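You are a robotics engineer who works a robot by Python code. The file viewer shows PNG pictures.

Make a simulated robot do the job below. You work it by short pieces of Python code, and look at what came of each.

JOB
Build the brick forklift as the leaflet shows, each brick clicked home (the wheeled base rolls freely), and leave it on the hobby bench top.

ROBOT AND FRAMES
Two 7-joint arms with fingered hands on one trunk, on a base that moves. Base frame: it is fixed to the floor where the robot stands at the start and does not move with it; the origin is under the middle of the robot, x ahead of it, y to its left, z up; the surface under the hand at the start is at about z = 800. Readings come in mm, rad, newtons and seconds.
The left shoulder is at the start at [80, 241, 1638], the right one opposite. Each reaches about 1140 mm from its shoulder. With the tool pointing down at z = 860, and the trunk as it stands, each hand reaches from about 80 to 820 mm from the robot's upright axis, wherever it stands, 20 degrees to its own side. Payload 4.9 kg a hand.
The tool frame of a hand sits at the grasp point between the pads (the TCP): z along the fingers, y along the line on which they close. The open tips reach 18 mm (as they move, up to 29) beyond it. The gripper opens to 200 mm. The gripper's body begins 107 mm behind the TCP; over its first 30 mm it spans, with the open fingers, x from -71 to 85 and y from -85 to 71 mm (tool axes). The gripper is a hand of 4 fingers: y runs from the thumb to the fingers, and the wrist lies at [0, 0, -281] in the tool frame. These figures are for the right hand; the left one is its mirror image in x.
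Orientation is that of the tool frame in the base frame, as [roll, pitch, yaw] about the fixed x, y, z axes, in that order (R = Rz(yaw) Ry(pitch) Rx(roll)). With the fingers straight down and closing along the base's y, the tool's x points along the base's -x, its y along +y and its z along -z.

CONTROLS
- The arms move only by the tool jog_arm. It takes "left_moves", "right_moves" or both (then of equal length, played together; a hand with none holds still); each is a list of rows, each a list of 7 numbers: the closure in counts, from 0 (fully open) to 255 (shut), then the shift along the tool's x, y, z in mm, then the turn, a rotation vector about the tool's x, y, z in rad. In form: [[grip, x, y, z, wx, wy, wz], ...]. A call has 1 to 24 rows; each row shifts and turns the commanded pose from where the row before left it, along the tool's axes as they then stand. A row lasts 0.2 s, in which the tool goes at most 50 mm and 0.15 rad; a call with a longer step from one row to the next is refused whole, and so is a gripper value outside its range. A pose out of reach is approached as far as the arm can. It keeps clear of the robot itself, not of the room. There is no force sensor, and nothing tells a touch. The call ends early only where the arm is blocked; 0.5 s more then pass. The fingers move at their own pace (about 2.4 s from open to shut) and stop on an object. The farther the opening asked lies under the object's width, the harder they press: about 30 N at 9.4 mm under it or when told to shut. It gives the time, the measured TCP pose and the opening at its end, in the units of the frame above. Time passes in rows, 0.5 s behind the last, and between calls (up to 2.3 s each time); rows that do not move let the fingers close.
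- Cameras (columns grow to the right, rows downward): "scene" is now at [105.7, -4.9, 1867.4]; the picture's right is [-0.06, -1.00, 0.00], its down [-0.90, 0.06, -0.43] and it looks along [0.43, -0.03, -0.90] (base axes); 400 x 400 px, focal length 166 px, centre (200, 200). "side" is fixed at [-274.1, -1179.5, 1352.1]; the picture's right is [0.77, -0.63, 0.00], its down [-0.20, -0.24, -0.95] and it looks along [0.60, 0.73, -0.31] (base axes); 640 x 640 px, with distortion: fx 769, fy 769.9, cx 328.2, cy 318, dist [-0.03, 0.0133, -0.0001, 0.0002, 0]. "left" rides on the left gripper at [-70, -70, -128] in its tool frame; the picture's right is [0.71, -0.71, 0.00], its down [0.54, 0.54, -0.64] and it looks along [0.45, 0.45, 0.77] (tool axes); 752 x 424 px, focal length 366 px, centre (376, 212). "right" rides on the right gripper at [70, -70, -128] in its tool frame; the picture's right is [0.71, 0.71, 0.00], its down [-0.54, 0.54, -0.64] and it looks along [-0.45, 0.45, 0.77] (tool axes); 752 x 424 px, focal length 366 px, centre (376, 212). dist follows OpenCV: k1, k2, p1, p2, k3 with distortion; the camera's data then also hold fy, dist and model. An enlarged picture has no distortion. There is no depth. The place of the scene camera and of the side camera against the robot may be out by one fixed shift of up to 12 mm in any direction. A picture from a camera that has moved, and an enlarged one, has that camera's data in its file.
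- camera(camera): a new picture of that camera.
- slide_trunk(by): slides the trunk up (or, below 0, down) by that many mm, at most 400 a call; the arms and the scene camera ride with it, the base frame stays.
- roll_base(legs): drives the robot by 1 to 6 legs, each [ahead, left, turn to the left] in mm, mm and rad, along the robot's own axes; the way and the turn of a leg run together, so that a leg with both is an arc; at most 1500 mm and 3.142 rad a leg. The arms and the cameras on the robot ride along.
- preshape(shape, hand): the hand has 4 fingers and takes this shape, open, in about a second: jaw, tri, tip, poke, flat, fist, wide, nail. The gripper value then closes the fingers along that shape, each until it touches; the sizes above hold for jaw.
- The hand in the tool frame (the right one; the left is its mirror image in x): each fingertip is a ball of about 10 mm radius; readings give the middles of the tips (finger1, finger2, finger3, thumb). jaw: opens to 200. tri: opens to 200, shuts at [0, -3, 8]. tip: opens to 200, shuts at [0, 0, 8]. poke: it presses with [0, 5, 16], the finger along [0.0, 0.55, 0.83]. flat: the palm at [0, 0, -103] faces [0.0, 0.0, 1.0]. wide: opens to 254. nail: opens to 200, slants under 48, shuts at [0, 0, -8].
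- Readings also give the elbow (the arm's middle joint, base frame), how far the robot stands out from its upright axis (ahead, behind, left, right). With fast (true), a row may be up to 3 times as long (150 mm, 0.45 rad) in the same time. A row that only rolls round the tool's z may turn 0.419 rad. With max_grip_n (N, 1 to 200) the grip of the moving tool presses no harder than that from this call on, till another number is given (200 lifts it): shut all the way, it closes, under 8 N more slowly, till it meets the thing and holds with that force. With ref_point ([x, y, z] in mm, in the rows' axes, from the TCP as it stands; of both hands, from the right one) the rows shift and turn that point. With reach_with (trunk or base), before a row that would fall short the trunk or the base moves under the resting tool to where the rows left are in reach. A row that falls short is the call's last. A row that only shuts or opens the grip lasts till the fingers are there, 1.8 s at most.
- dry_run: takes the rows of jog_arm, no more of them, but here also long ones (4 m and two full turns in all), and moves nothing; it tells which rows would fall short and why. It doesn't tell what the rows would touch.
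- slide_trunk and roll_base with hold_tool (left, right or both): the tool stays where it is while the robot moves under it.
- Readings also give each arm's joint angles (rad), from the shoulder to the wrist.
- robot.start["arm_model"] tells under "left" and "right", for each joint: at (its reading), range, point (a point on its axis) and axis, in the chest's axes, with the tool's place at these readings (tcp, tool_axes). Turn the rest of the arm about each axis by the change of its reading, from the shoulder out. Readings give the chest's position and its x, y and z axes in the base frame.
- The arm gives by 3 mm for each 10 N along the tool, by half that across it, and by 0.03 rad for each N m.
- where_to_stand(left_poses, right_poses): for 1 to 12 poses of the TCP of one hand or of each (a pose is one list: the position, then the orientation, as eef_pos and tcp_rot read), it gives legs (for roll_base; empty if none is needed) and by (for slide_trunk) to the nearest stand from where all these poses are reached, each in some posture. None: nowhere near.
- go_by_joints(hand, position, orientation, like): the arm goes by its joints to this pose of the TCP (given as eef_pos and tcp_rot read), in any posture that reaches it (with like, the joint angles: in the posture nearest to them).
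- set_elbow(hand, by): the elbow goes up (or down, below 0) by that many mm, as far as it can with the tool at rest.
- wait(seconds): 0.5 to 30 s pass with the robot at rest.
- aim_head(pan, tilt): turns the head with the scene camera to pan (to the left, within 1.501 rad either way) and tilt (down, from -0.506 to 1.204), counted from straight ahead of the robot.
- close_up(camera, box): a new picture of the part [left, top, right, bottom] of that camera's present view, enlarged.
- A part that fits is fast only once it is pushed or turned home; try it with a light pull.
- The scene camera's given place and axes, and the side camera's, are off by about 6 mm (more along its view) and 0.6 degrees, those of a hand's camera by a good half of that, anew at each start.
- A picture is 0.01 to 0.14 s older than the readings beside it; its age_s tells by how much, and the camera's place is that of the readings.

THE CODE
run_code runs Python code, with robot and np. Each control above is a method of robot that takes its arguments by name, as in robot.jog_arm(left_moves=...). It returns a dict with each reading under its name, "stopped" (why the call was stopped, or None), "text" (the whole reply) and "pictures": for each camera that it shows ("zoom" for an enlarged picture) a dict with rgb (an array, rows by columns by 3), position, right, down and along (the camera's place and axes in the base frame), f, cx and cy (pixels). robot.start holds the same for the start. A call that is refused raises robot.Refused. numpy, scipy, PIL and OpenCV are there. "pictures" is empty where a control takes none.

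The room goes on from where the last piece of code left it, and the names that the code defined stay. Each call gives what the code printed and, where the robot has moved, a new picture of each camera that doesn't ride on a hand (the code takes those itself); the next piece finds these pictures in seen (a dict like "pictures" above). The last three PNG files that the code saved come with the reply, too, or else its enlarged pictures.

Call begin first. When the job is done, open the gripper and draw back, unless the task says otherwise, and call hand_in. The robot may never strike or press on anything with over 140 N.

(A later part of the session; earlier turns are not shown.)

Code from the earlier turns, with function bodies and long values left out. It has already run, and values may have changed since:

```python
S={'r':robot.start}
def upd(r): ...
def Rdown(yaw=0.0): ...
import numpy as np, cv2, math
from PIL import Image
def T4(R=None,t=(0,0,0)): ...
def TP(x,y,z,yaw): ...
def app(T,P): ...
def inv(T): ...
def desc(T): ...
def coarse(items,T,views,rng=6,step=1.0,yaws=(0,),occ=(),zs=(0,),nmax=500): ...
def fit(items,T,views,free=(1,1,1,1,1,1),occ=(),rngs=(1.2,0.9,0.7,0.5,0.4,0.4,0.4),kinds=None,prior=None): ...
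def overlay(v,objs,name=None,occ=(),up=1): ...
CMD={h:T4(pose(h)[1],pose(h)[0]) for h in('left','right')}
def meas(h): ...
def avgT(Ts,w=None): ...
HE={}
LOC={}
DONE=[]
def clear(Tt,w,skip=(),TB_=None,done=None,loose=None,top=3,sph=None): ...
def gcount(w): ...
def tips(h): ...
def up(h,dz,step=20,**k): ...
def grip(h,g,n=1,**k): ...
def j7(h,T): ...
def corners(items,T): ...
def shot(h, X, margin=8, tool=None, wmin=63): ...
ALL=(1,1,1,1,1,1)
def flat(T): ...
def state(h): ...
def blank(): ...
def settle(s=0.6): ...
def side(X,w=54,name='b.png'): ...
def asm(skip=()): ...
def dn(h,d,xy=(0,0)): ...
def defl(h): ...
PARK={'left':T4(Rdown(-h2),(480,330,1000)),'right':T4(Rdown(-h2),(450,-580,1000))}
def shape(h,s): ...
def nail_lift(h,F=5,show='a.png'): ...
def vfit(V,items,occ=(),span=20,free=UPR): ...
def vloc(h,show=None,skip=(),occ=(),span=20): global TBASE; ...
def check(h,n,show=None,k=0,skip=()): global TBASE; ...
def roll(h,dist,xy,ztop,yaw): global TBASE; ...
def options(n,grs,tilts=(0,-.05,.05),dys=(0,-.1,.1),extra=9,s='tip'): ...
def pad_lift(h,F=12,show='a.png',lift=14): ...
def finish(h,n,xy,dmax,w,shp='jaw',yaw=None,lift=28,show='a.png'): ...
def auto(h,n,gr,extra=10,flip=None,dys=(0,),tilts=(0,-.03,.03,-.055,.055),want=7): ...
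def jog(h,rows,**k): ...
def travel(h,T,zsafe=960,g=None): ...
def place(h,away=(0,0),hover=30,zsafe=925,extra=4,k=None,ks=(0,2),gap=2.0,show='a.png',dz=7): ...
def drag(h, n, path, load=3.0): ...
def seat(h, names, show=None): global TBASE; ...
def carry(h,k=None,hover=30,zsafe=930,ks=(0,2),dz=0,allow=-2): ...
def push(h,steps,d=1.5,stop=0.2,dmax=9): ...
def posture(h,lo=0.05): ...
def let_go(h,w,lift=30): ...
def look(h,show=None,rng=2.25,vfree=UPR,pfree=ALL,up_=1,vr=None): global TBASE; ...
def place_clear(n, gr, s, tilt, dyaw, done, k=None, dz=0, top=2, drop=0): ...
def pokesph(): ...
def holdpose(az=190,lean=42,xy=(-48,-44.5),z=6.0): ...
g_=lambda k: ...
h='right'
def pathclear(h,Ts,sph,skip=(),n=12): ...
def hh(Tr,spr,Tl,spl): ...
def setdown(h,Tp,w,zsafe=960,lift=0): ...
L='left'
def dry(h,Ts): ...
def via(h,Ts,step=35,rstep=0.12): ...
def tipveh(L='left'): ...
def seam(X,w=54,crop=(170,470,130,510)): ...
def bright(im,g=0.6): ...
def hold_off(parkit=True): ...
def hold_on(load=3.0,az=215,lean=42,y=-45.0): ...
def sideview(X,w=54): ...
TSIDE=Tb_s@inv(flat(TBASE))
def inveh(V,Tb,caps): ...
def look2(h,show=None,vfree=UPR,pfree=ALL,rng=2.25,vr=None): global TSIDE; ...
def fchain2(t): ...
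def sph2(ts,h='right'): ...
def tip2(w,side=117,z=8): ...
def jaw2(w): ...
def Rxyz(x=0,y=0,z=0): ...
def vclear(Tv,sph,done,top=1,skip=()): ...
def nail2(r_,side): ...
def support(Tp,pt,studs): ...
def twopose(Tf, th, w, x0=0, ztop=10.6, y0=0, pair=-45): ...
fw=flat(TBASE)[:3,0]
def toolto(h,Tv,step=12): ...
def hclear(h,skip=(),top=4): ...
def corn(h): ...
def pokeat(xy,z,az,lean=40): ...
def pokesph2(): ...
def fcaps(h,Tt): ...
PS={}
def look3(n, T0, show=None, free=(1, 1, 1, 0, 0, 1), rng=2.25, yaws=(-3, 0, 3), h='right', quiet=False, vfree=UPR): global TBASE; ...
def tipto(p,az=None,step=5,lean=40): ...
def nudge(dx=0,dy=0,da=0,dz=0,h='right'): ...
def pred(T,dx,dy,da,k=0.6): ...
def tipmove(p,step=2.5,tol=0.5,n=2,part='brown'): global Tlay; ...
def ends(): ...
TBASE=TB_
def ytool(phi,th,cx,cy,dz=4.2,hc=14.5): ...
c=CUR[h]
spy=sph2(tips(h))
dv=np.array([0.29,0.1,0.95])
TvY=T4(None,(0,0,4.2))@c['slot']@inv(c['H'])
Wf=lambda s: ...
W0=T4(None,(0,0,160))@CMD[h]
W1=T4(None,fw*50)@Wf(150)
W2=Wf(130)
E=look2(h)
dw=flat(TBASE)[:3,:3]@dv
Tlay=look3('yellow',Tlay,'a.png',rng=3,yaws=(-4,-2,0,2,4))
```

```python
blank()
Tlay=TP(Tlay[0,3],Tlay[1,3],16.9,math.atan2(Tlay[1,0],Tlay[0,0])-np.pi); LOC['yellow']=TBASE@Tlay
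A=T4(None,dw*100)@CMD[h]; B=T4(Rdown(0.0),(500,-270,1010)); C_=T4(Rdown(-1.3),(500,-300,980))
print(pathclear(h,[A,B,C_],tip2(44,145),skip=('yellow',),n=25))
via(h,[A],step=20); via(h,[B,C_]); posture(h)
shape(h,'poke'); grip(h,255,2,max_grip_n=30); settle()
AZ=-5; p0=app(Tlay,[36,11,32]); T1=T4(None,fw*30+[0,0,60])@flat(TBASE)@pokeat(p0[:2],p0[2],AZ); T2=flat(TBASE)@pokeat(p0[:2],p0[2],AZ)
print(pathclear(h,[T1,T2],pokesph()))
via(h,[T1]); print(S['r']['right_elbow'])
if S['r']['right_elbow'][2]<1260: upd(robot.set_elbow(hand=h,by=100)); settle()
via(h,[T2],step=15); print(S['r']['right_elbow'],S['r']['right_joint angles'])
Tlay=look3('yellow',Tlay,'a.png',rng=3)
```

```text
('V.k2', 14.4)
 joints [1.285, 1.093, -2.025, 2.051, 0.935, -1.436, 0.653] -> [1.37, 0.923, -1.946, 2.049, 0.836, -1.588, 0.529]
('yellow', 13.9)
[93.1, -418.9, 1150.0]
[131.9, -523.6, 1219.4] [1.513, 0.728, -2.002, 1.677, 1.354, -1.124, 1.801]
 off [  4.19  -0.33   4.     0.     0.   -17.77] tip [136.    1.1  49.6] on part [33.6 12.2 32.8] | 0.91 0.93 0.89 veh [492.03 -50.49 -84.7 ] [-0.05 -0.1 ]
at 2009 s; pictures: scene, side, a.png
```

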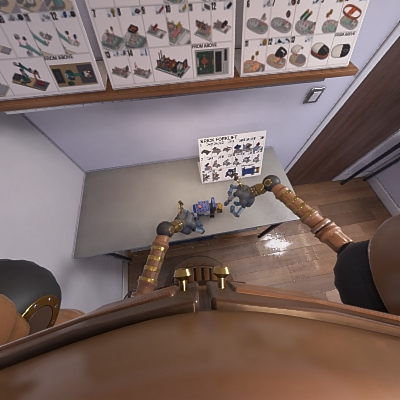

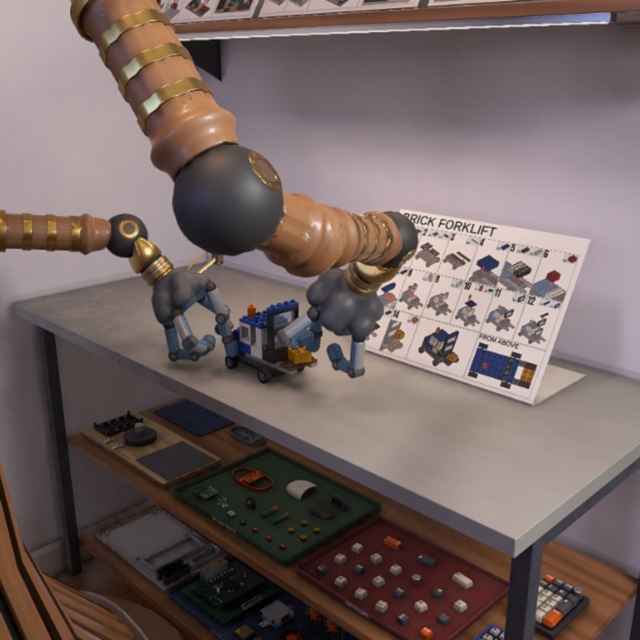

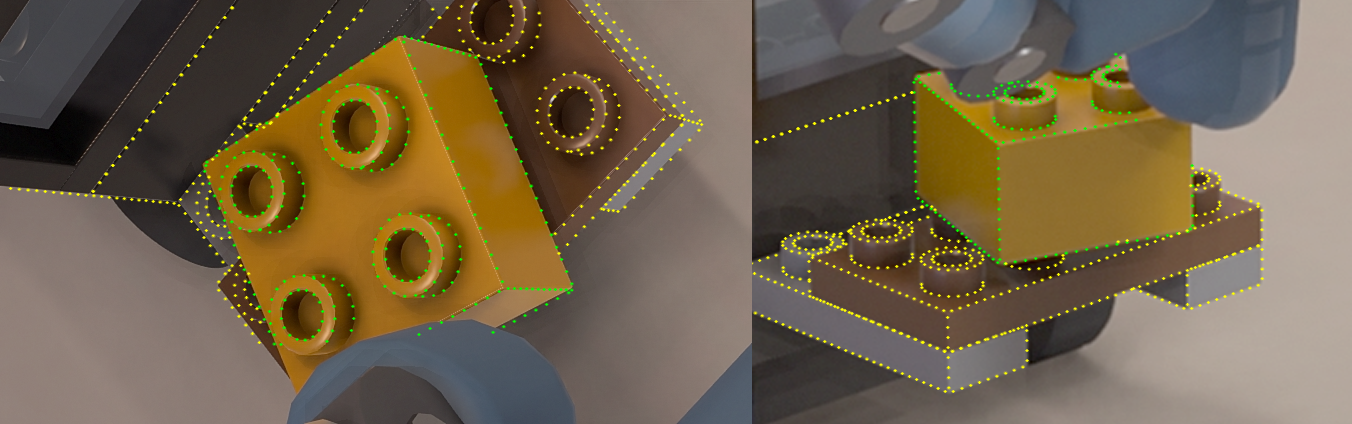

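```python
blank()
tipmove(app(Tlay,[33,13,9]),step=4,n=2,part='yellow'); print(clear(PS['tool'],0,('yellow',),sph=pokesph(),top=3))
for k in range(16):
    rem=-PS['E'][5]
    if rem<0.8 or PS['E'][0]<-3: break
    q=app(inv(Tlay),PS['tip']); s=1.5 if q[0]>29 else min(1.0,max(0.4,np.radians(rem)*22*0.6))
    d=Tlay[:3,:3]@[-s,np.clip(13-q[1],-0.5,0.5) if abs(13-q[1])>0.8 else 0,0]; nudge(d[0],d[1],0,0)
    Tlay=look3('yellow',Tlay,'a.png',yaws=(-1.5,0,1.5,3,4.5,6),rng=1.5)
    if PS['E'][2]<3.55: break
```

```text
off [  4.17  -0.37   3.9    0.     0.   -17.53] tip [135.7   1.9  26.4] on part [33.2 12.9  9.7] | 0.9 0.93 0.86 veh [490.75 -50.25 -84.78] [-0.01 -0.11]
[('V.brown', 17.5), ('V.g2', 24.5), ('V.g1', 25.8)]
 off [  4.16  -0.37   3.93   0.     0.   -17.6 ] tip [134.6   3.2  26.6] on part [31.8 13.8  9.9] | 0.91 0.93 0.87 veh [492.22 -49.93 -84.78] [-0.02 -0.11]
 off [  4.16  -0.38   3.95   0.     0.   -17.63] tip [133.1   3.2  26.9] on part [30.3 13.3 10.1] | 0.88 0.93 0.87 veh [491.57 -48.99 -84.75] [-0.01 -0.1 ]
 off [  4.18  -0.38   3.95   0.     0.   -17.75] tip [131.4   3.3  26.6] on part [28.6 13.   9.9] | 0.91 0.93 0.84 veh [491.   -49.9  -84.67] [-0.01 -0.1 ]
 off [  4.14  -0.4    3.94   0.     0.   -17.74] tip [130.1   4.1  26.1] on part [27.1 13.5  9.3] | 0.91 0.94 0.87 veh [492.12 -50.43 -84.71] [-0.01 -0.1 ]
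 off [  4.16  -0.41   3.98   0.     0.   -17.72] tip [129.7   3.9  26.6] on part [26.8 13.1  9.8] | 0.92 0.94 0.89 veh [491.69 -50.91 -84.71] [-0.02 -0.1 ]
 off [  3.61   0.08   4.04   0.     0.   -16.01] tip [127.5   3.8  26.5] on part [25.8 11.3  9.7] | 0.91 0.94 0.87 veh [491.19 -50.19 -84.77] [-0.02 -0.1 ]
 off [  3.22   0.57   3.96   0.     0.   -13.44] tip [126.6   4.8  26.8] on part [25.6 10.5 10. ] | 0.92 0.93 0.9 veh [491.37 -50.82 -84.8 ] [-0.03 -0.1 ]
 off [  3.13   0.6    3.98   0.     0.   -13.04] tip [126.7   6.3  26.5] on part [25.6 11.7  9.7] | 0.92 0.93 0.91 veh [492.15 -50.83 -84.76] [-0.02 -0.1 ]
 off [  2.61   0.93   3.98   0.     0.   -10.47] tip [125.5   6.3  26.7] on part [25.5 10.1  9.9] | 0.91 0.93 0.91 veh [491.92 -50.26 -84.75] [-0.03 -0.1 ]
 off [ 2.15  1.24  4.    0.    0.   -8.08] tip [124.6   7.3  25.9] on part [25.3  9.7  9.1] | 0.91 0.93 0.89 veh [492.98 -50.84 -84.81] [-0.01 -0.1 ]
 off [ 1.91  1.3   4.    0.    0.   -7.18] tip [124.2   7.1  26.4] on part [25.4  9.   9.6] | 0.9 0.93 0.92 veh [492.46 -50.11 -84.76] [-0.02 -0.09]
 off [ 1.22  1.03  4.02  0.    0.   -4.34] tip [123.2   8.1  26.7] on part [25.4  9.1  9.8] | 0.9 0.93 0.95 veh [492.43 -49.03 -84.82] [-0.03 -0.1 ]
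 off [ 0.55  1.8   4.19  0.    0.   -1.72] tip [121.9   8.3  27. ] on part [25.1  7.2 10. ] | 0.91 0.93 0.66 veh [492.58 -49.2  -84.77] [-0.04 -0.1 ]
 off [ 0.54  1.73  4.24  0.    0.   -2.26] tip [121.6   9.2  27.2] on part [24.8  8.5 10.2] | 0.93 0.94 0.7 veh [491.86 -49.62 -84.74] [-0.05 -0.1 ]
 off [ 0.31  2.24  4.31  0.    0.   -2.44] tip [120.8  10.3  26.6] on part [24.1  9.1  9.5] | 0.91 0.93 0.61 veh [492.27 -50.33 -84.78] [-0.04 -0.1 ]
 off [-1.8   2.09  4.19  0.    0.   -0.32] tip [121.1  10.3  26.7] on part [26.8  8.3  9.7] | 0.88 0.93 0.49 veh [492.32 -50.3  -84.78] [-0.04 -0.1 ]
at 2032 s; pictures: scene, side, a.png
```

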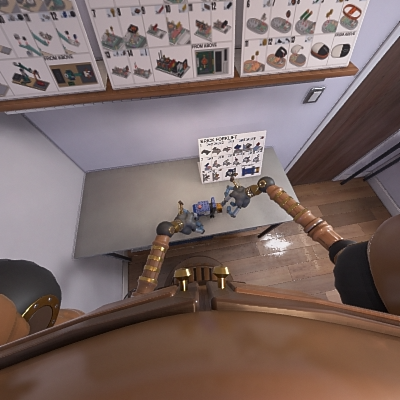

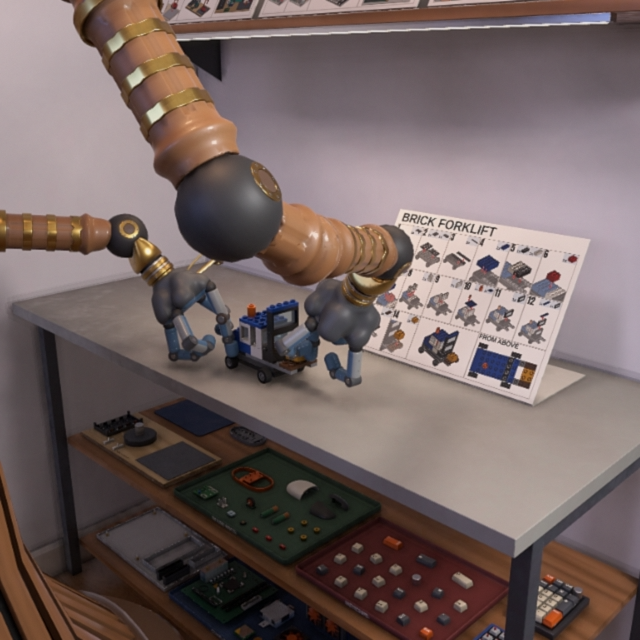

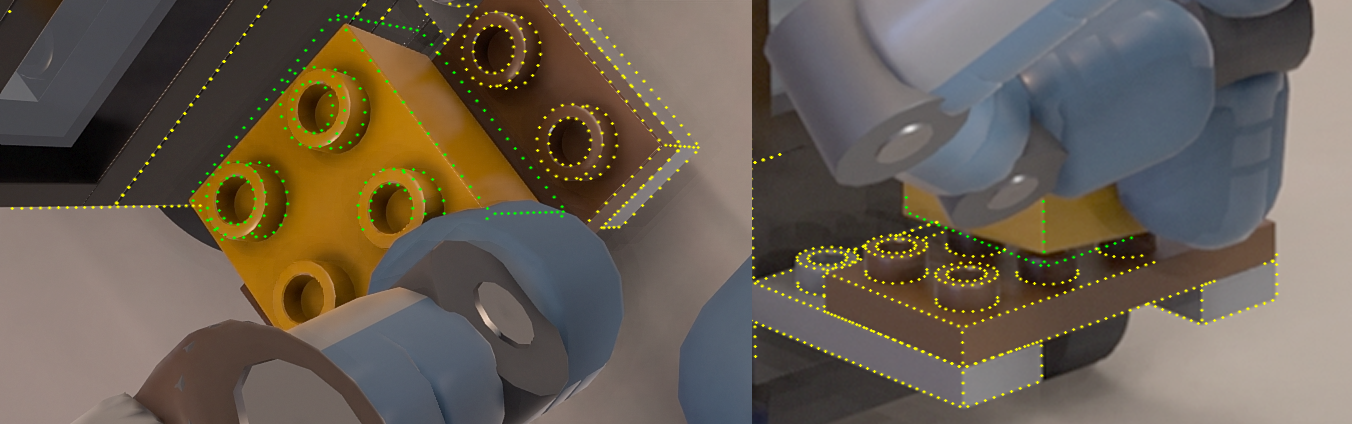

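```python
blank()
T0=TP(96,0.5,17.5,0)@T4(Rxyz(y=np.radians(-5)))
Tlay=look3('yellow',T0,'c.png',free=ALL,rng=2.25,yaws=(-2,0,2))
for k in range(3):
    nudge(1.0,-0.3,0,0); Tg=avgT([Tlay,TP(96,0,16.3,0)],[0.6,0.4]); Tlay=look3('yellow',Tg,'a.png',free=ALL,rng=1.5,yaws=(-1.5,0,1.5))
```

```text
off [ 0.13 -0.02  4.54 -5.27 -4.77  0.22] tip [121.1  10.2  26.7] on part [25.7  9.5  8.1] | 0.91 0.93 0.94 veh [492.32 -50.32 -84.78] [-0.04 -0.1 ]
 off [ 0.08 -0.05  4.57 -5.1  -5.21 -0.02] tip [121.4   9.9  27. ] on part [26.1  9.3  8.1] | 0.9 0.94 0.94 veh [491.69 -49.89 -84.75] [-0.04 -0.1 ]
 off [ 0.12 -0.08  4.57 -5.12 -5.23  0.02] tip [122.7   9.8  27.1] on part [27.4  9.2  8.1] | 0.91 0.93 0.93 veh [491.05 -49.75 -84.72] [-0.05 -0.1 ]
 off [-0.11 -0.14  4.59 -5.05 -5.25  0.04] tip [123.    9.3  26.5] on part [27.8  8.8  7.4] | 0.92 0.94 0.93 veh [492.19 -51.22 -84.83] [-0.03 -0.1 ]
at 2037 s; pictures: scene, side, c.png, a.png
```

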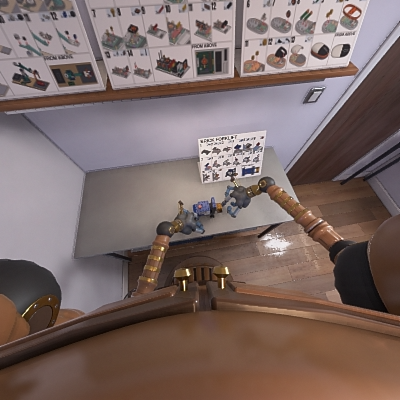

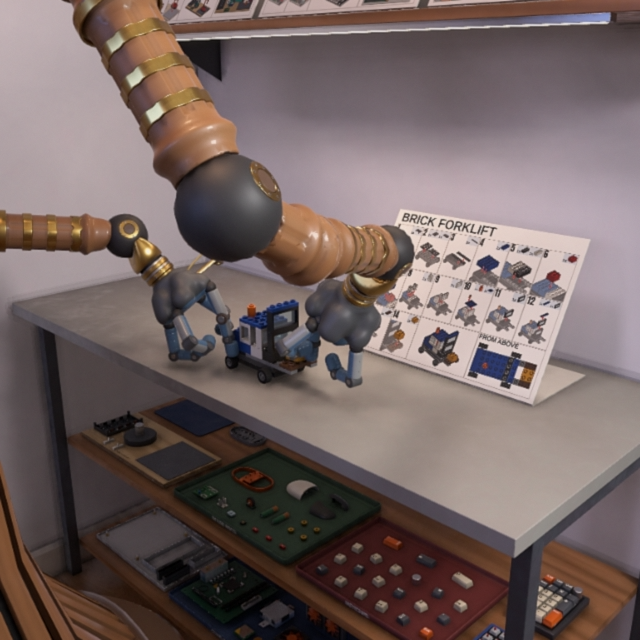

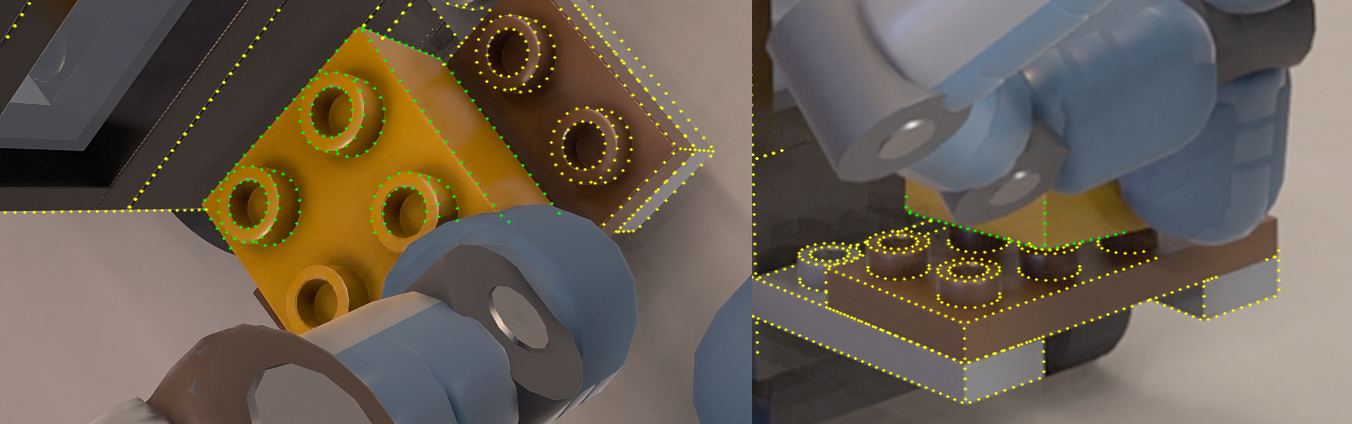

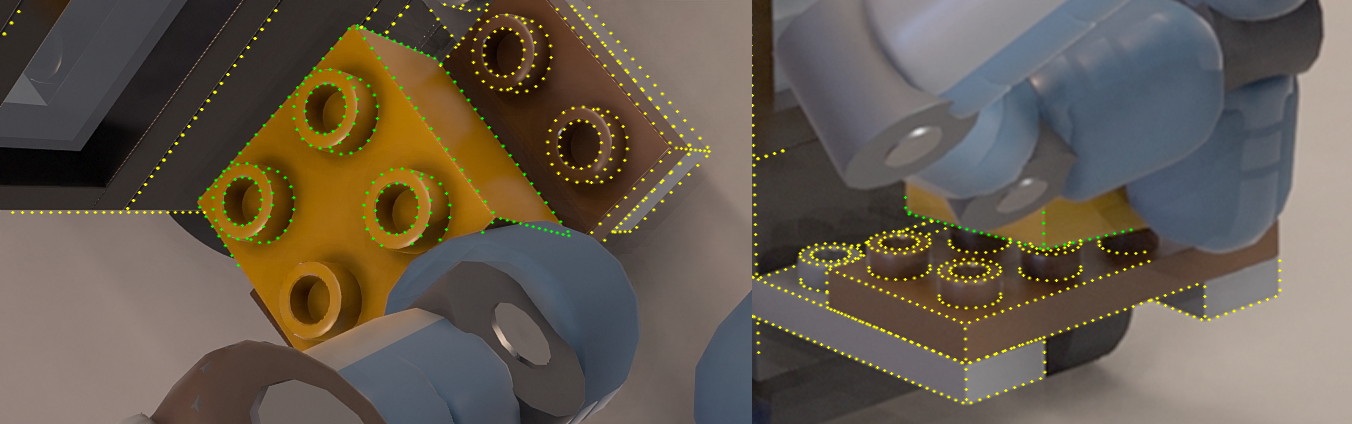

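```python
blank()
nudge(4,0,0,0); up(h,30,step=4); settle(); Tlay=look3('yellow',Tlay,free=ALL,rng=1.5,yaws=(0,))
tipmove([97.5,-0.5,55],step=6,n=2,part='yellow'); print(clear(T4(None,(0,0,-12))@PS['tool'],0,('yellow',),sph=pokesph(),top=3))
tipmove([97.5,-0.5,50.5],step=1.5,n=2,tol=0.4,part='yellow')
zt=PS['tip'][2]; cum=0
for k in range(5):
    nudge(0,0,0,-1.0); cum+=1
    Tg=avgT([Tlay,TP(96,0,16.2,0)],[0.7,0.3]); Tlay=look3('yellow',Tg,'a.png',free=ALL,rng=0.75,yaws=(0,)); load=cum-(zt-PS['tip'][2]); print('   load',round(load,1))
    if load>1.5: break
```

```text
off [ 0.03 -0.1   4.55 -5.21 -5.05  0.05] tip [127.5   9.   56.4] on part [34.8  5.8 36.8] | 0.92 0.93 0.92 veh [492.06 -50.12 -84.86] [-0.07 -0.1 ]
 off [-0.06 -0.1   4.58 -5.21 -5.05 -0.13] tip [97.3 -0.2 55. ] on part [ 4.6 -3.5 37.2] | 0.9 0.92 0.9 veh [491.93 -49.63 -84.73] [-0.11 -0.08]
[('V.brown', 16.6), ('V.k1', 23.5), ('V.k2', 23.6)]
 off [ 0.14 -0.07  4.61 -5.21 -5.05 -0.35] tip [99.  -0.8 51.1] on part [ 5.8 -3.7 33.1] | 0.89 0.93 0.95 veh [492.35 -49.33 -84.73] [-0.11 -0.09]
 off [-0.06 -0.13  4.43 -4.61 -4.09 -0.25] tip [99.  -0.9 50.4] on part [ 5.4 -3.4 32.7] | 0.9 0.93 0.93 veh [492.49 -49.16 -84.74] [-0.09 -0.09]
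   load 0.3
 off [-0.07 -0.13  4.01 -2.46 -1.73 -0.4 ] tip [97.5 -0.9 49.2] on part [ 2.5 -2.2 32.2] | 0.89 0.92 0.89 veh [491.33 -50.09 -84.67] [-0.1  -0.09]
   load 0.1
 off [ 0.   -0.12  3.69 -0.93 -0.41 -0.21] tip [97.3 -1.  48. ] on part [ 1.5 -1.4 31.5] | 0.92 0.93 0.89 veh [491.77 -49.81 -84.68] [-0.09 -0.09]
   load -0.0
 off [ 0.13 -0.14  3.28 -0.25 -1.45 -0.34] tip [97.  -1.2 46.5] on part [ 1.6 -1.1 30.4] | 0.9 0.92 0.87 veh [492.12 -49.44 -84.72] [-0.1  -0.08]
   load -0.5
 off [-0.06 -0.1   3.16  0.15 -1.1  -0.21] tip [97.6 -1.4 46.4] on part [ 2.2 -1.2 30.4] | 0.89 0.92 0.9 veh [492.27 -49.25 -84.79] [-0.09 -0.08]
   load 0.4
at 2055 s; pictures: scene, side, a.png
```

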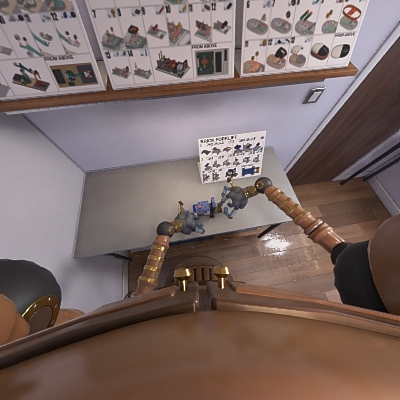

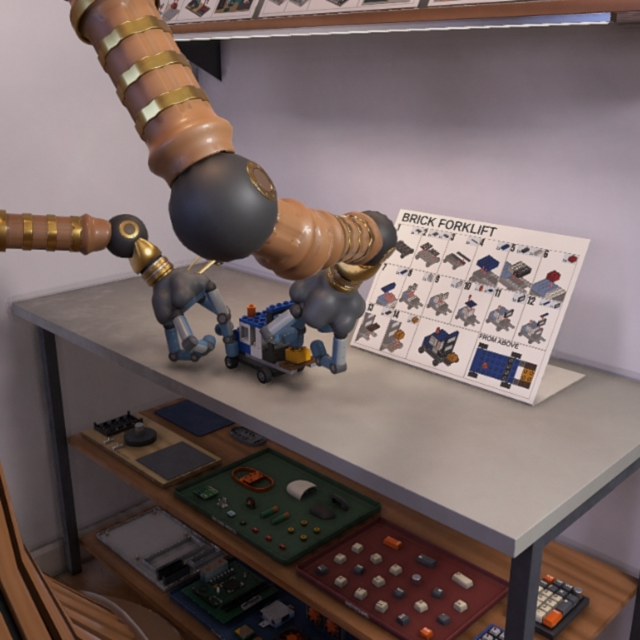

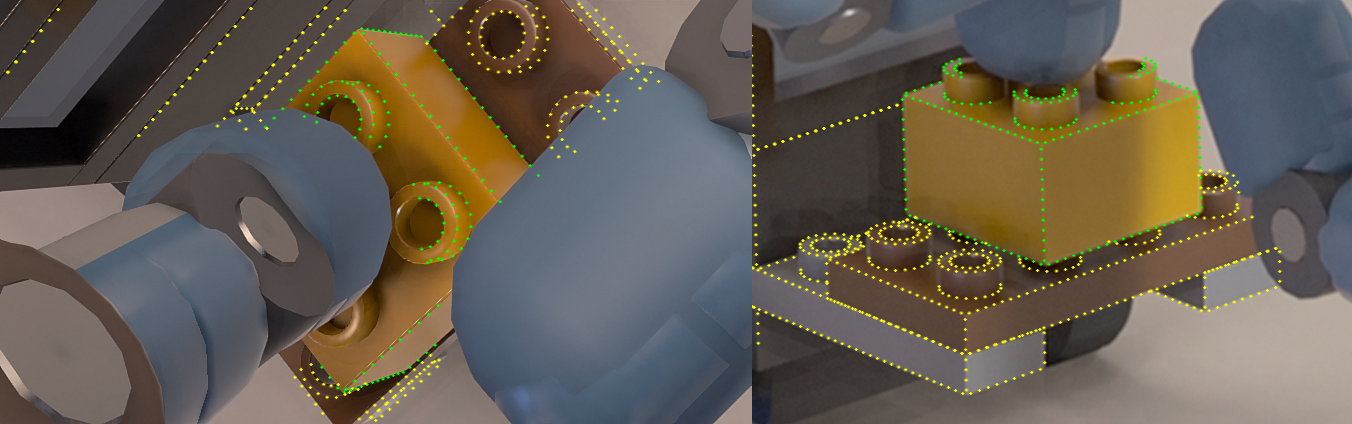

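```python
blank()
TB_=TBASE.copy(); print('thumb',tipveh(),round(defl(L),1)); up(L,-2,step=1); settle(); print('thumb',tipveh(),round(defl(L),1)); TBASE=TB_
Tlay=look3('yellow',Tlay,free=ALL,rng=0.75,yaws=(0,)); zt=PS['tip'][2]; cum=0
for k in range(10):
    e=PS['E']; cx_=np.clip(-e[4]*0.25,-0.5,0.5) if abs(e[4])>1 else 0; cy_=np.clip(e[3]*0.25,-0.5,0.5) if abs(e[3])>1 else 0
    nudge(cx_,cy_,0,-1.3); cum+=1.3
    Tlay=look3('yellow',T4(None,(0,0,-0.3))@Tlay,'a.png',free=ALL,rng=0.75,yaws=(0,),vfree=ALL); load=0.5+cum-(zt-PS['tip'][2]); print('   load',round(load,1),'veh pitch',desc(TBASE)[3:5])
    if load>7.3 or abs(desc(TBASE)[4])>1.5: break
```

```text
thumb (array([-44.7, -42.8,   2.2]), 0.87) 1.9
thumb (array([-43.8, -42.4,   2.2]), 0.87) 4.1
 off [-0.04 -0.1   3.13  0.25 -0.89 -0.2 ] tip [96.9 -1.4 46.8] on part [ 1.5 -1.2 30.9] | 0.85 0.92 0.87 veh [492.05 -50.58 -84.8 ] [-0.08 -0.09]
 off [-0.05 -0.12  3.04  0.02 -1.05 -0.23] tip [97.4 -1.3 46.5] on part [ 2.1 -1.2 30.7] | 0.94 0.92 0.87 veh [492.11 -50.19 -84.8 ] [-0.08 -0.08]
   load 1.5 veh pitch [ 0.23 -0.26]
 off [-0.   -0.11  2.75  0.09 -2.36 -0.26] tip [97.  -1.3 46. ] on part [ 2.3 -1.2 30.4] | 0.94 0.93 0.88 veh [491.05 -49.59 -84.8 ] [-0.08 -0.07]
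   load 2.3 veh pitch [ 0.12 -0.24]
 off [ 0.04 -0.15  2.21 -0.83 -3.6  -0.21] tip [97.3 -0.6 45.2] on part [ 3.1 -0.9 30. ] | 0.94 0.92 0.89 veh [491.74 -50.22 -84.77] [-0.06 -0.08]
   load 2.7 veh pitch [ 0.12 -0.2 ]
 off [ 0.1  -0.18  1.74 -0.75 -4.9  -0.23] tip [96.9 -0.7 44.5] on part [ 3.4 -0.9 29.7] | 0.94 0.91 0.91 veh [491.94 -50.14 -84.77] [-0.07 -0.07]
   load 3.3 veh pitch [ 0.15 -0.17]
 off [ 0.03 -0.13  0.39 -0.69 -1.43 -0.29] tip [97.4 -0.5 43.8] on part [ 2.1 -0.7 30.6] | 0.94 0.91 0.9 veh [492.03 -50.7  -84.77] [-0.07 -0.07]
   load 4.0 veh pitch [ 0.19 -0.24]
 off [-0.04 -0.1  -0.17 -0.19  0.02 -0.24] tip [97.9 -0.7 43.3] on part [ 1.9 -0.7 30.6] | 0.93 0.92 0.88 veh [491.7  -50.93 -84.77] [-0.07 -0.07]
   load 4.7 veh pitch [ 0.2  -0.26]
 off [-0.01 -0.12 -0.16 -0.22  0.02 -0.3 ] tip [98.5 -0.8 43.2] on part [ 2.5 -0.8 30.5] | 0.94 0.92 0.9 veh [491.4  -50.72 -84.68] [-0.07 -0.07]
   load 5.9 veh pitch [ 0.16 -0.25]
 off [-0.05 -0.13 -0.2  -0.24 -0.04 -0.25] tip [98.9 -0.9 42.9] on part [ 3.  -0.9 30.3] | 0.94 0.91 0.87 veh [491.63 -49.74 -84.51] [-0.08 -0.06]
   load 7.0 veh pitch [ 0.21 -0.28]
 off [-0.09 -0.05 -0.09  0.5   0.95  0.39] tip [98.7 -0.8 43. ] on part [ 2.3 -0.5 30.4] | 0.94 0.63 0.79 veh [491.71 -49.21 -84.57] [-0.97  0.89]
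   load 8.4 veh pitch [0.18 0.17]
at 2068 s; pictures: scene, side, a.png
```

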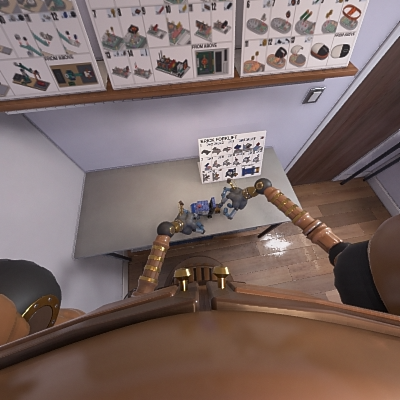

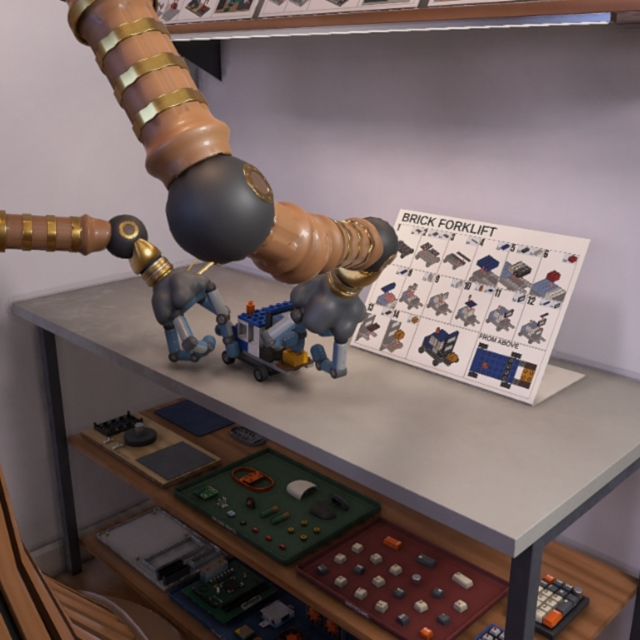

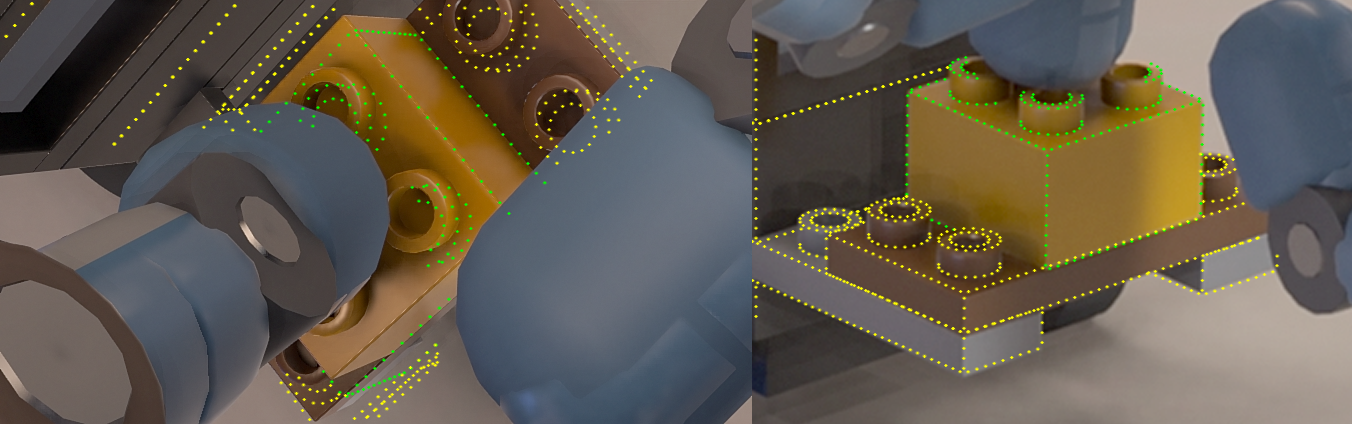

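```python
blank()
Image.fromarray(bright(side([485,-70,865],w=62,name=None)['rgb'],0.75)).save('b.png')
A=robot.camera(camera='right')['pictures']['right']['rgb']; B=robot.camera(camera='left')['pictures']['left']['rgb']
Image.fromarray(np.hstack([A,B])).save('a.png'); state(h); state(L)
```

```text
right cmd [ 499.46 -156.14  871.73] meas-cmd [-0.65 -7.91 -5.46  0.87  0.26  0.09] open 0.0 [[33.1, -0.1, -39.2], [0.3, 35.3, -37.9], [-34.6, 0.0, -38.2], [-0.5, -0.8, 8.1]]
left cmd [439.23  -5.37 835.9 ] meas-cmd [-1.67 -3.73 -2.96  0.36 -0.21  0.14] open 0.2 [[-34.3, 0.2, -38.9], [0.3, 34.2, -37.8], [33.8, 0.2, -39.3], [0.1, 0.5, 7.6]]
at 2070 s; pictures: b.png, a.png
```

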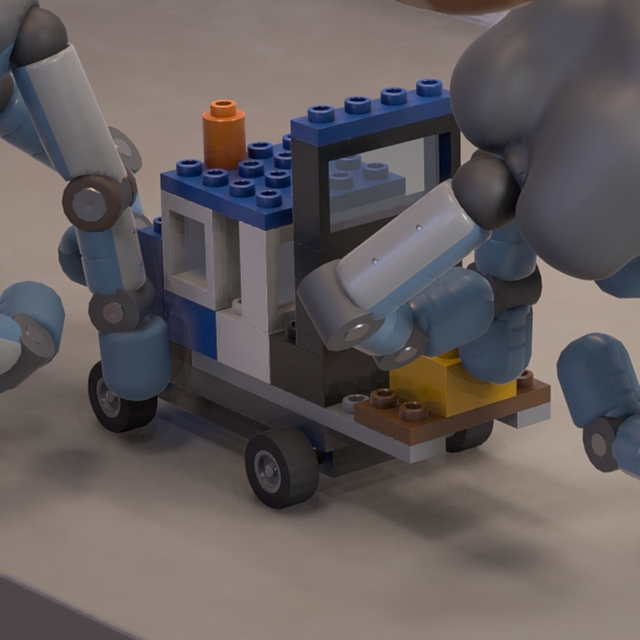

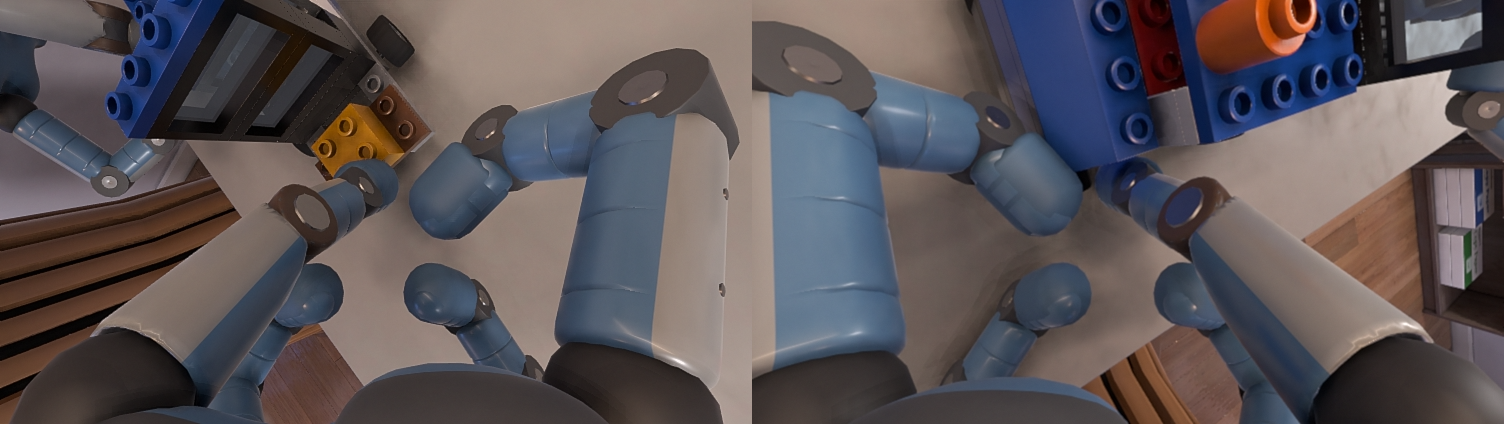

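```python
blank()
DONE.append('yellow'); settle(); state(h); state(L)
Vs=sideview([485,-70,865],w=62); T0=TSIDE@flat(TBASE); best=[]
for s in range(-30,1,4):
    Tq=T0@T4(None,(s,0,0)); Vs.caps=[(app(TSIDE,p),r_+1.5) for hh_ in (h,L) for p,r_ in fcaps(hh_,meas(hh_))]
    T,info=fit(asm(),coarse(asm(),Tq,[Vs],rng=2.25,step=0.75,zs=(-1.5,0,1.5),yaws=np.radians([-4,-2,0,2,4])),[Vs],ALL,kinds=(0,1,3,4)); best.append((info['inl'],s,T))
q,s,T=max(best,key=lambda b:b[0]); print(q,s,desc(inv(TSIDE)@T)); TBASE=flat(inv(TSIDE)@T); TBASE[2,3]=832.4
print('thumb',tipveh(),desc(TBASE))
print('left',clear(meas(L),0,(),sph=pokesph(),top=5)); print('right',clear(meas(h),0,(),sph=pokesph(),top=4),app(inv(TBASE)@meas(h),[0,0,8]).round(1))
print('left tips in veh',app(inv(TBASE)@meas(L),tips(L)).round(1).tolist())
```

```text
right cmd [ 499.46 -156.14  871.73] meas-cmd [-0.16 -0.99  0.75 -0.1   0.1   0.16] open 0.0 [[33.1, -0.1, -39.2], [0.3, 35.3, -37.9], [-34.6, 0.0, -38.2], [-0.5, -0.1, 7.0]]
left cmd [439.23  -5.37 835.9 ] meas-cmd [-1.54 -0.2  -1.17  0.07 -0.16  0.03] open 0.2 [[-34.3, 0.2, -38.9], [0.3, 34.2, -37.8], [33.8, 0.2, -39.3], [0.1, 0.5, 7.6]]
0.94 -22 [492.03 -31.36 833.13   0.08  -0.27 -87.05]
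thumb (array([-25.2, -47.2,  -1.1]), 0.89) [491.08 -30.92 833.19   0.     0.   -87.16]
left [('V.slope', -3.1), ('wheel', -1.6), ('V.bl2', -0.8), ('V.wb', 4.3), ('V.bl1', 4.3)]
right [('V.yellow', -2.6), ('V.brown', 9.3), ('V.g2', 20.5), ('V.g1', 22.8)] [119.1   2.3  32.5]
left tips in veh [[-71.1, -38.2, 32.5], [-69.8, -80.5, 8.7], [-30.3, -92.8, 32.5], [-25.7, -46.9, -2.3]]
at 2071 s; pictures: scene, side, a.png
```

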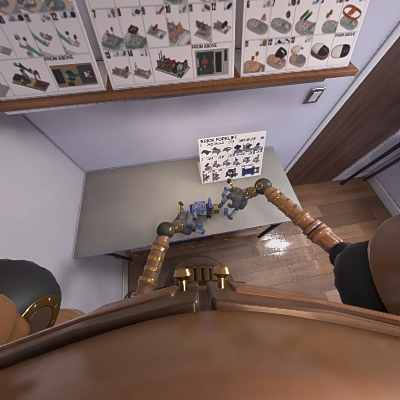

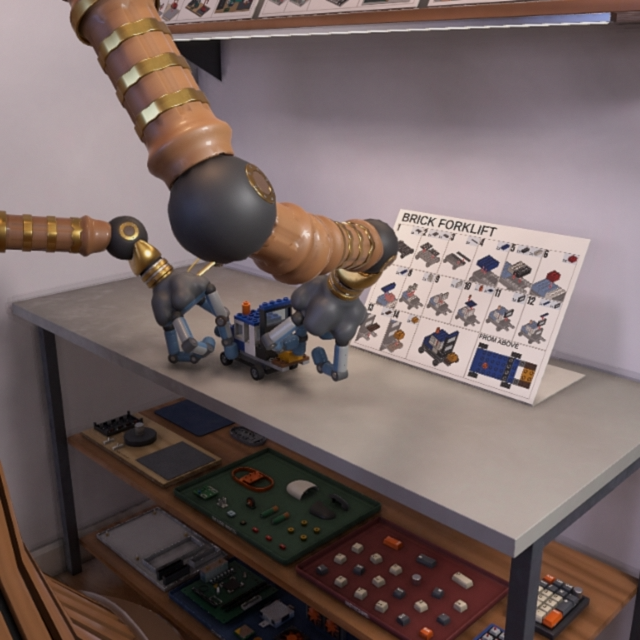

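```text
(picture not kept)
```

```python
blank()
Rv=flat(TBASE)[:3,:3]
via(h,[T4(None,Rv@[10,0,0])@CMD[h]],step=2); via(h,[T4(None,Rv@[35,0,40])@CMD[h]],step=12)
via(L,[T4(None,Rv@[1,-8,3])@CMD[L]],step=1.5); via(L,[T4(None,Rv@[0,-14,18])@CMD[L]],step=4)
B=T4(None,Rv@[-25,-8,60])@CMD[L]; Q=B.copy(); Q[:3,3]=(440,220,970)
print(pathclear(L,[B,Q,PARK[L]],pokesph(),n=25))
via(L,[B],step=15); via(L,[Q,PARK[L]])
Image.fromarray(bright(side([492,-55,872],w=58,name=None)['rgb'],0.7)).save('b.png')
```

```text
('V.slope', 16.4)
at 2086 s; pictures: scene, side, a.png, b.png
```

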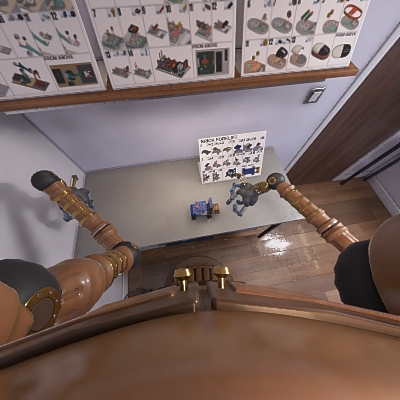

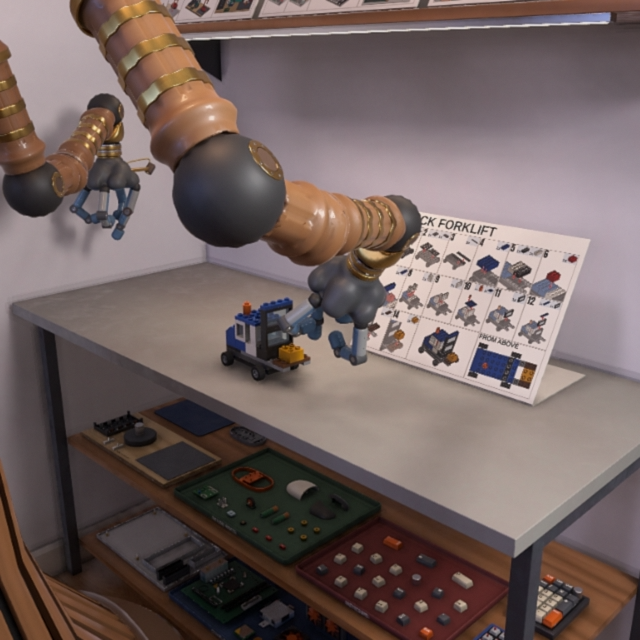

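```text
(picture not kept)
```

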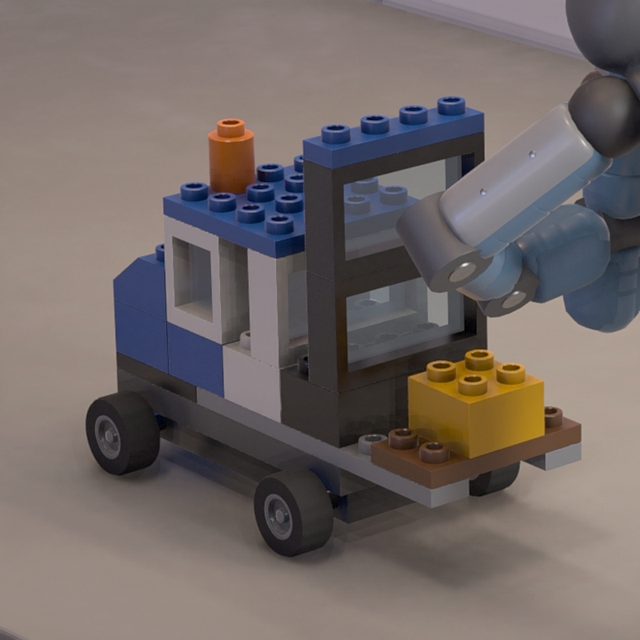

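```python
blank()
B=T4(Rdown(-1.6),(480,-260,1030)); print(pathclear(h,[T4(None,Rv@[40,0,50])@CMD[h],B],pokesph()))
via(h,[T4(None,Rv@[40,0,50])@CMD[h],B]); shape(h,'jaw'); grip(h,0,1); posture(h)
def viewpose(yaw,dist=345,tgt=(15,0,40),h='right'):
    R=Rdown(yaw); C=T4(R)@HE[h]; p=app(TBASE,tgt)-dist*C[:3,2]-C[:3,3]; return T4(R,p)
ims=[]
for yaw in (-1.6,-0.6,0.5):
    T=viewpose(yaw); pc=pathclear(h,[T],jaw2(200)); print(round(yaw,1),T[:3,3].round(),pc); assert pc[1]>25
    via(h,[T]); seat(h,[n for n in ('yellow','brown','p14','roof','orange','slope')])
    V=shot(h,corners(asm(),TBASE),margin=4); ims.append(bright(V.rgb,0.75))
Image.fromarray(np.vstack([np.hstack(ims[:2]),np.hstack([ims[2],overlay(V,[(asm(),TBASE)])])])).save('a.png')
```

```text
('V.yellow', 57.8)
 joints [1.173, 1.243, -2.046, 2.185, 1.023, -1.4, 1.169] -> [1.346, 0.883, -1.89, 2.187, 0.84, -1.733, 0.918]
-1.6 [ 408.   41. 1005.] ('V.p14', 52.4)
 seat [('yellow', 'hidden'), ('brown', -0.12, 0.63, 0.96), ('p14', -0.01, 0.09, 0.96), ('roof', -0.15, 0.14, 0.96), ('orange', 0.01, 0.01, 0.8), ('slope', -0.28, 0.3, 0.97)] | veh [493.94 -33.22 831.78  -0.07   0.03 -86.68] 0.93
-0.6 [ 376.  -71. 1004.] ('V.p14', 47.2)
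 seat [('yellow', -0.24, 0.27, 0.98), ('brown', -0.02, 0.88, 0.92), ('p14', -0.02, 0.22, 0.98), ('roof', -0.11, 0.1, 0.96), ('orange', -0.04, -0.04, 0.77), ('slope', 0.09, 0.98, 0.73)] | veh [492.69 -31.74 831.58  -0.19  -0.13 -86.72] 0.95
0.5 [ 460. -163. 1004.] ('V.p14', 46.7)
 seat [('yellow', -0.17, 0.33, 0.96), ('brown', 0.02, 0.5, 0.91), ('p14', 0.12, 0.15, 0.93), ('roof', -0.11, 0.22, 0.98), ('orange', -0.04, -0.04, 0.83), ('slope', 'hidden')] | veh [491.36 -32.71 831.82  -0.09  -0.34 -86.71] 0.9
at 2105 s; pictures: scene, side, a.png
```

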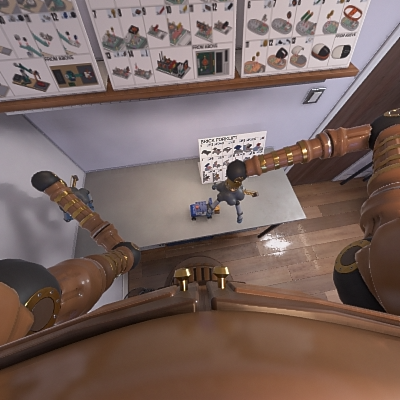

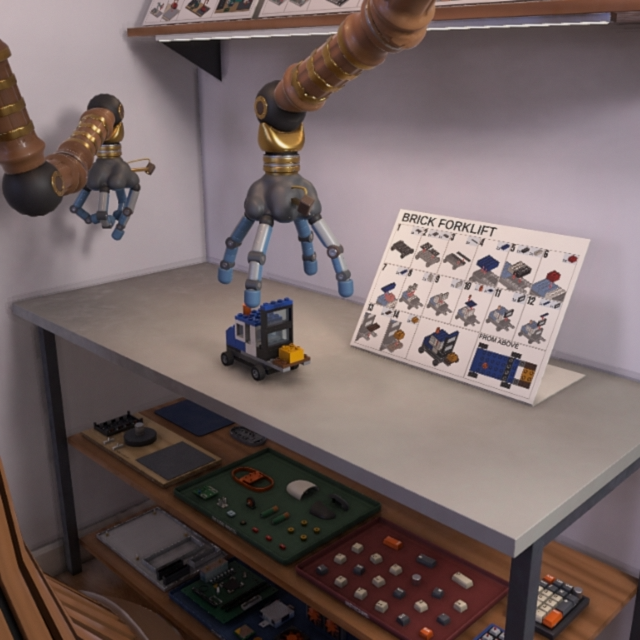

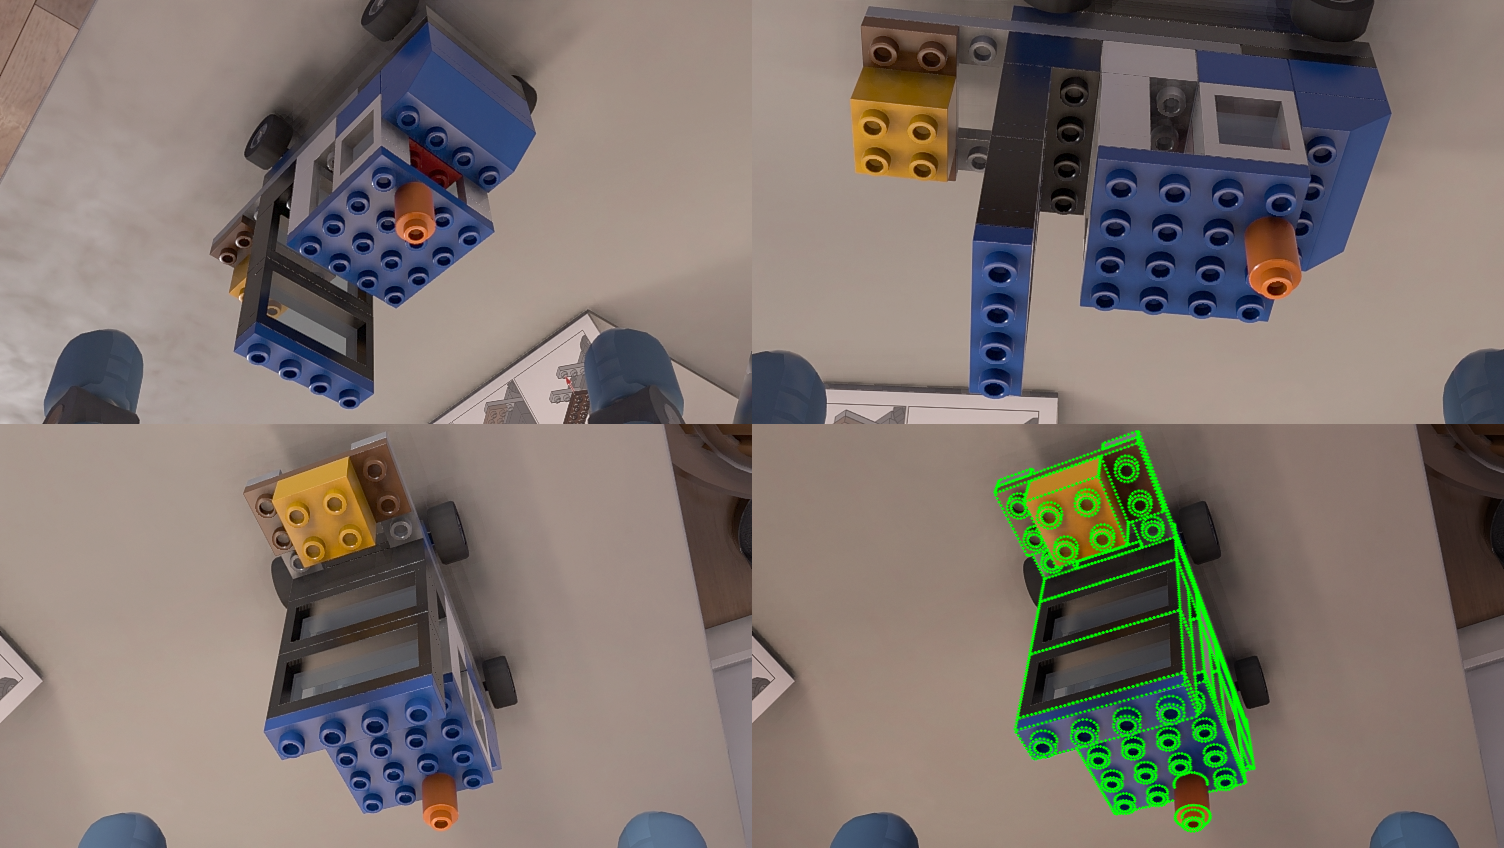

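```python
blank()
ims=[]
for yaw,dist in ((0.85,300),(1.45,300)):
    T=viewpose(yaw,dist,(96,0,12)); T[2,3]=max(T[2,3],950); pc=pathclear(h,[T],jaw2(200)); print(round(yaw,2),T[:3,3].round(),pc,round(j7(h,T),2))
    if pc[1]<15: print('skip'); continue
    via(h,[T],step=20); seat(h,['yellow','brown'])
    V=shot(h,np.array([app(TBASE,[x,y,z_]) for x in(76,112) for y in(-32,32) for z_ in(0,36)]),margin=2); ims.append(bright(V.rgb,0.75)[::-1,::-1])
Image.fromarray(np.hstack(ims)).save('a.png')
```

```text
0.85 [ 504. -220.  950.] ('V.p14', 42.5) 2.37
 seat [('yellow', -0.04, 0.69, 0.93), ('brown', 0.03, 0.54, 0.89)] | veh [492.46 -33.81 833.38  -0.1   -0.25 -86.71] 0.94
1.45 [ 555. -201.  950.] ('V.p14', 27.8) 2.94
 seat [('yellow', -0.2, 0.36, 0.93), ('brown', -0.05, 0.09, 0.83)] | veh [492.35 -33.8  831.75   0.01  -0.36 -86.61] 0.95
at 2109 s; pictures: scene, side, a.png
```

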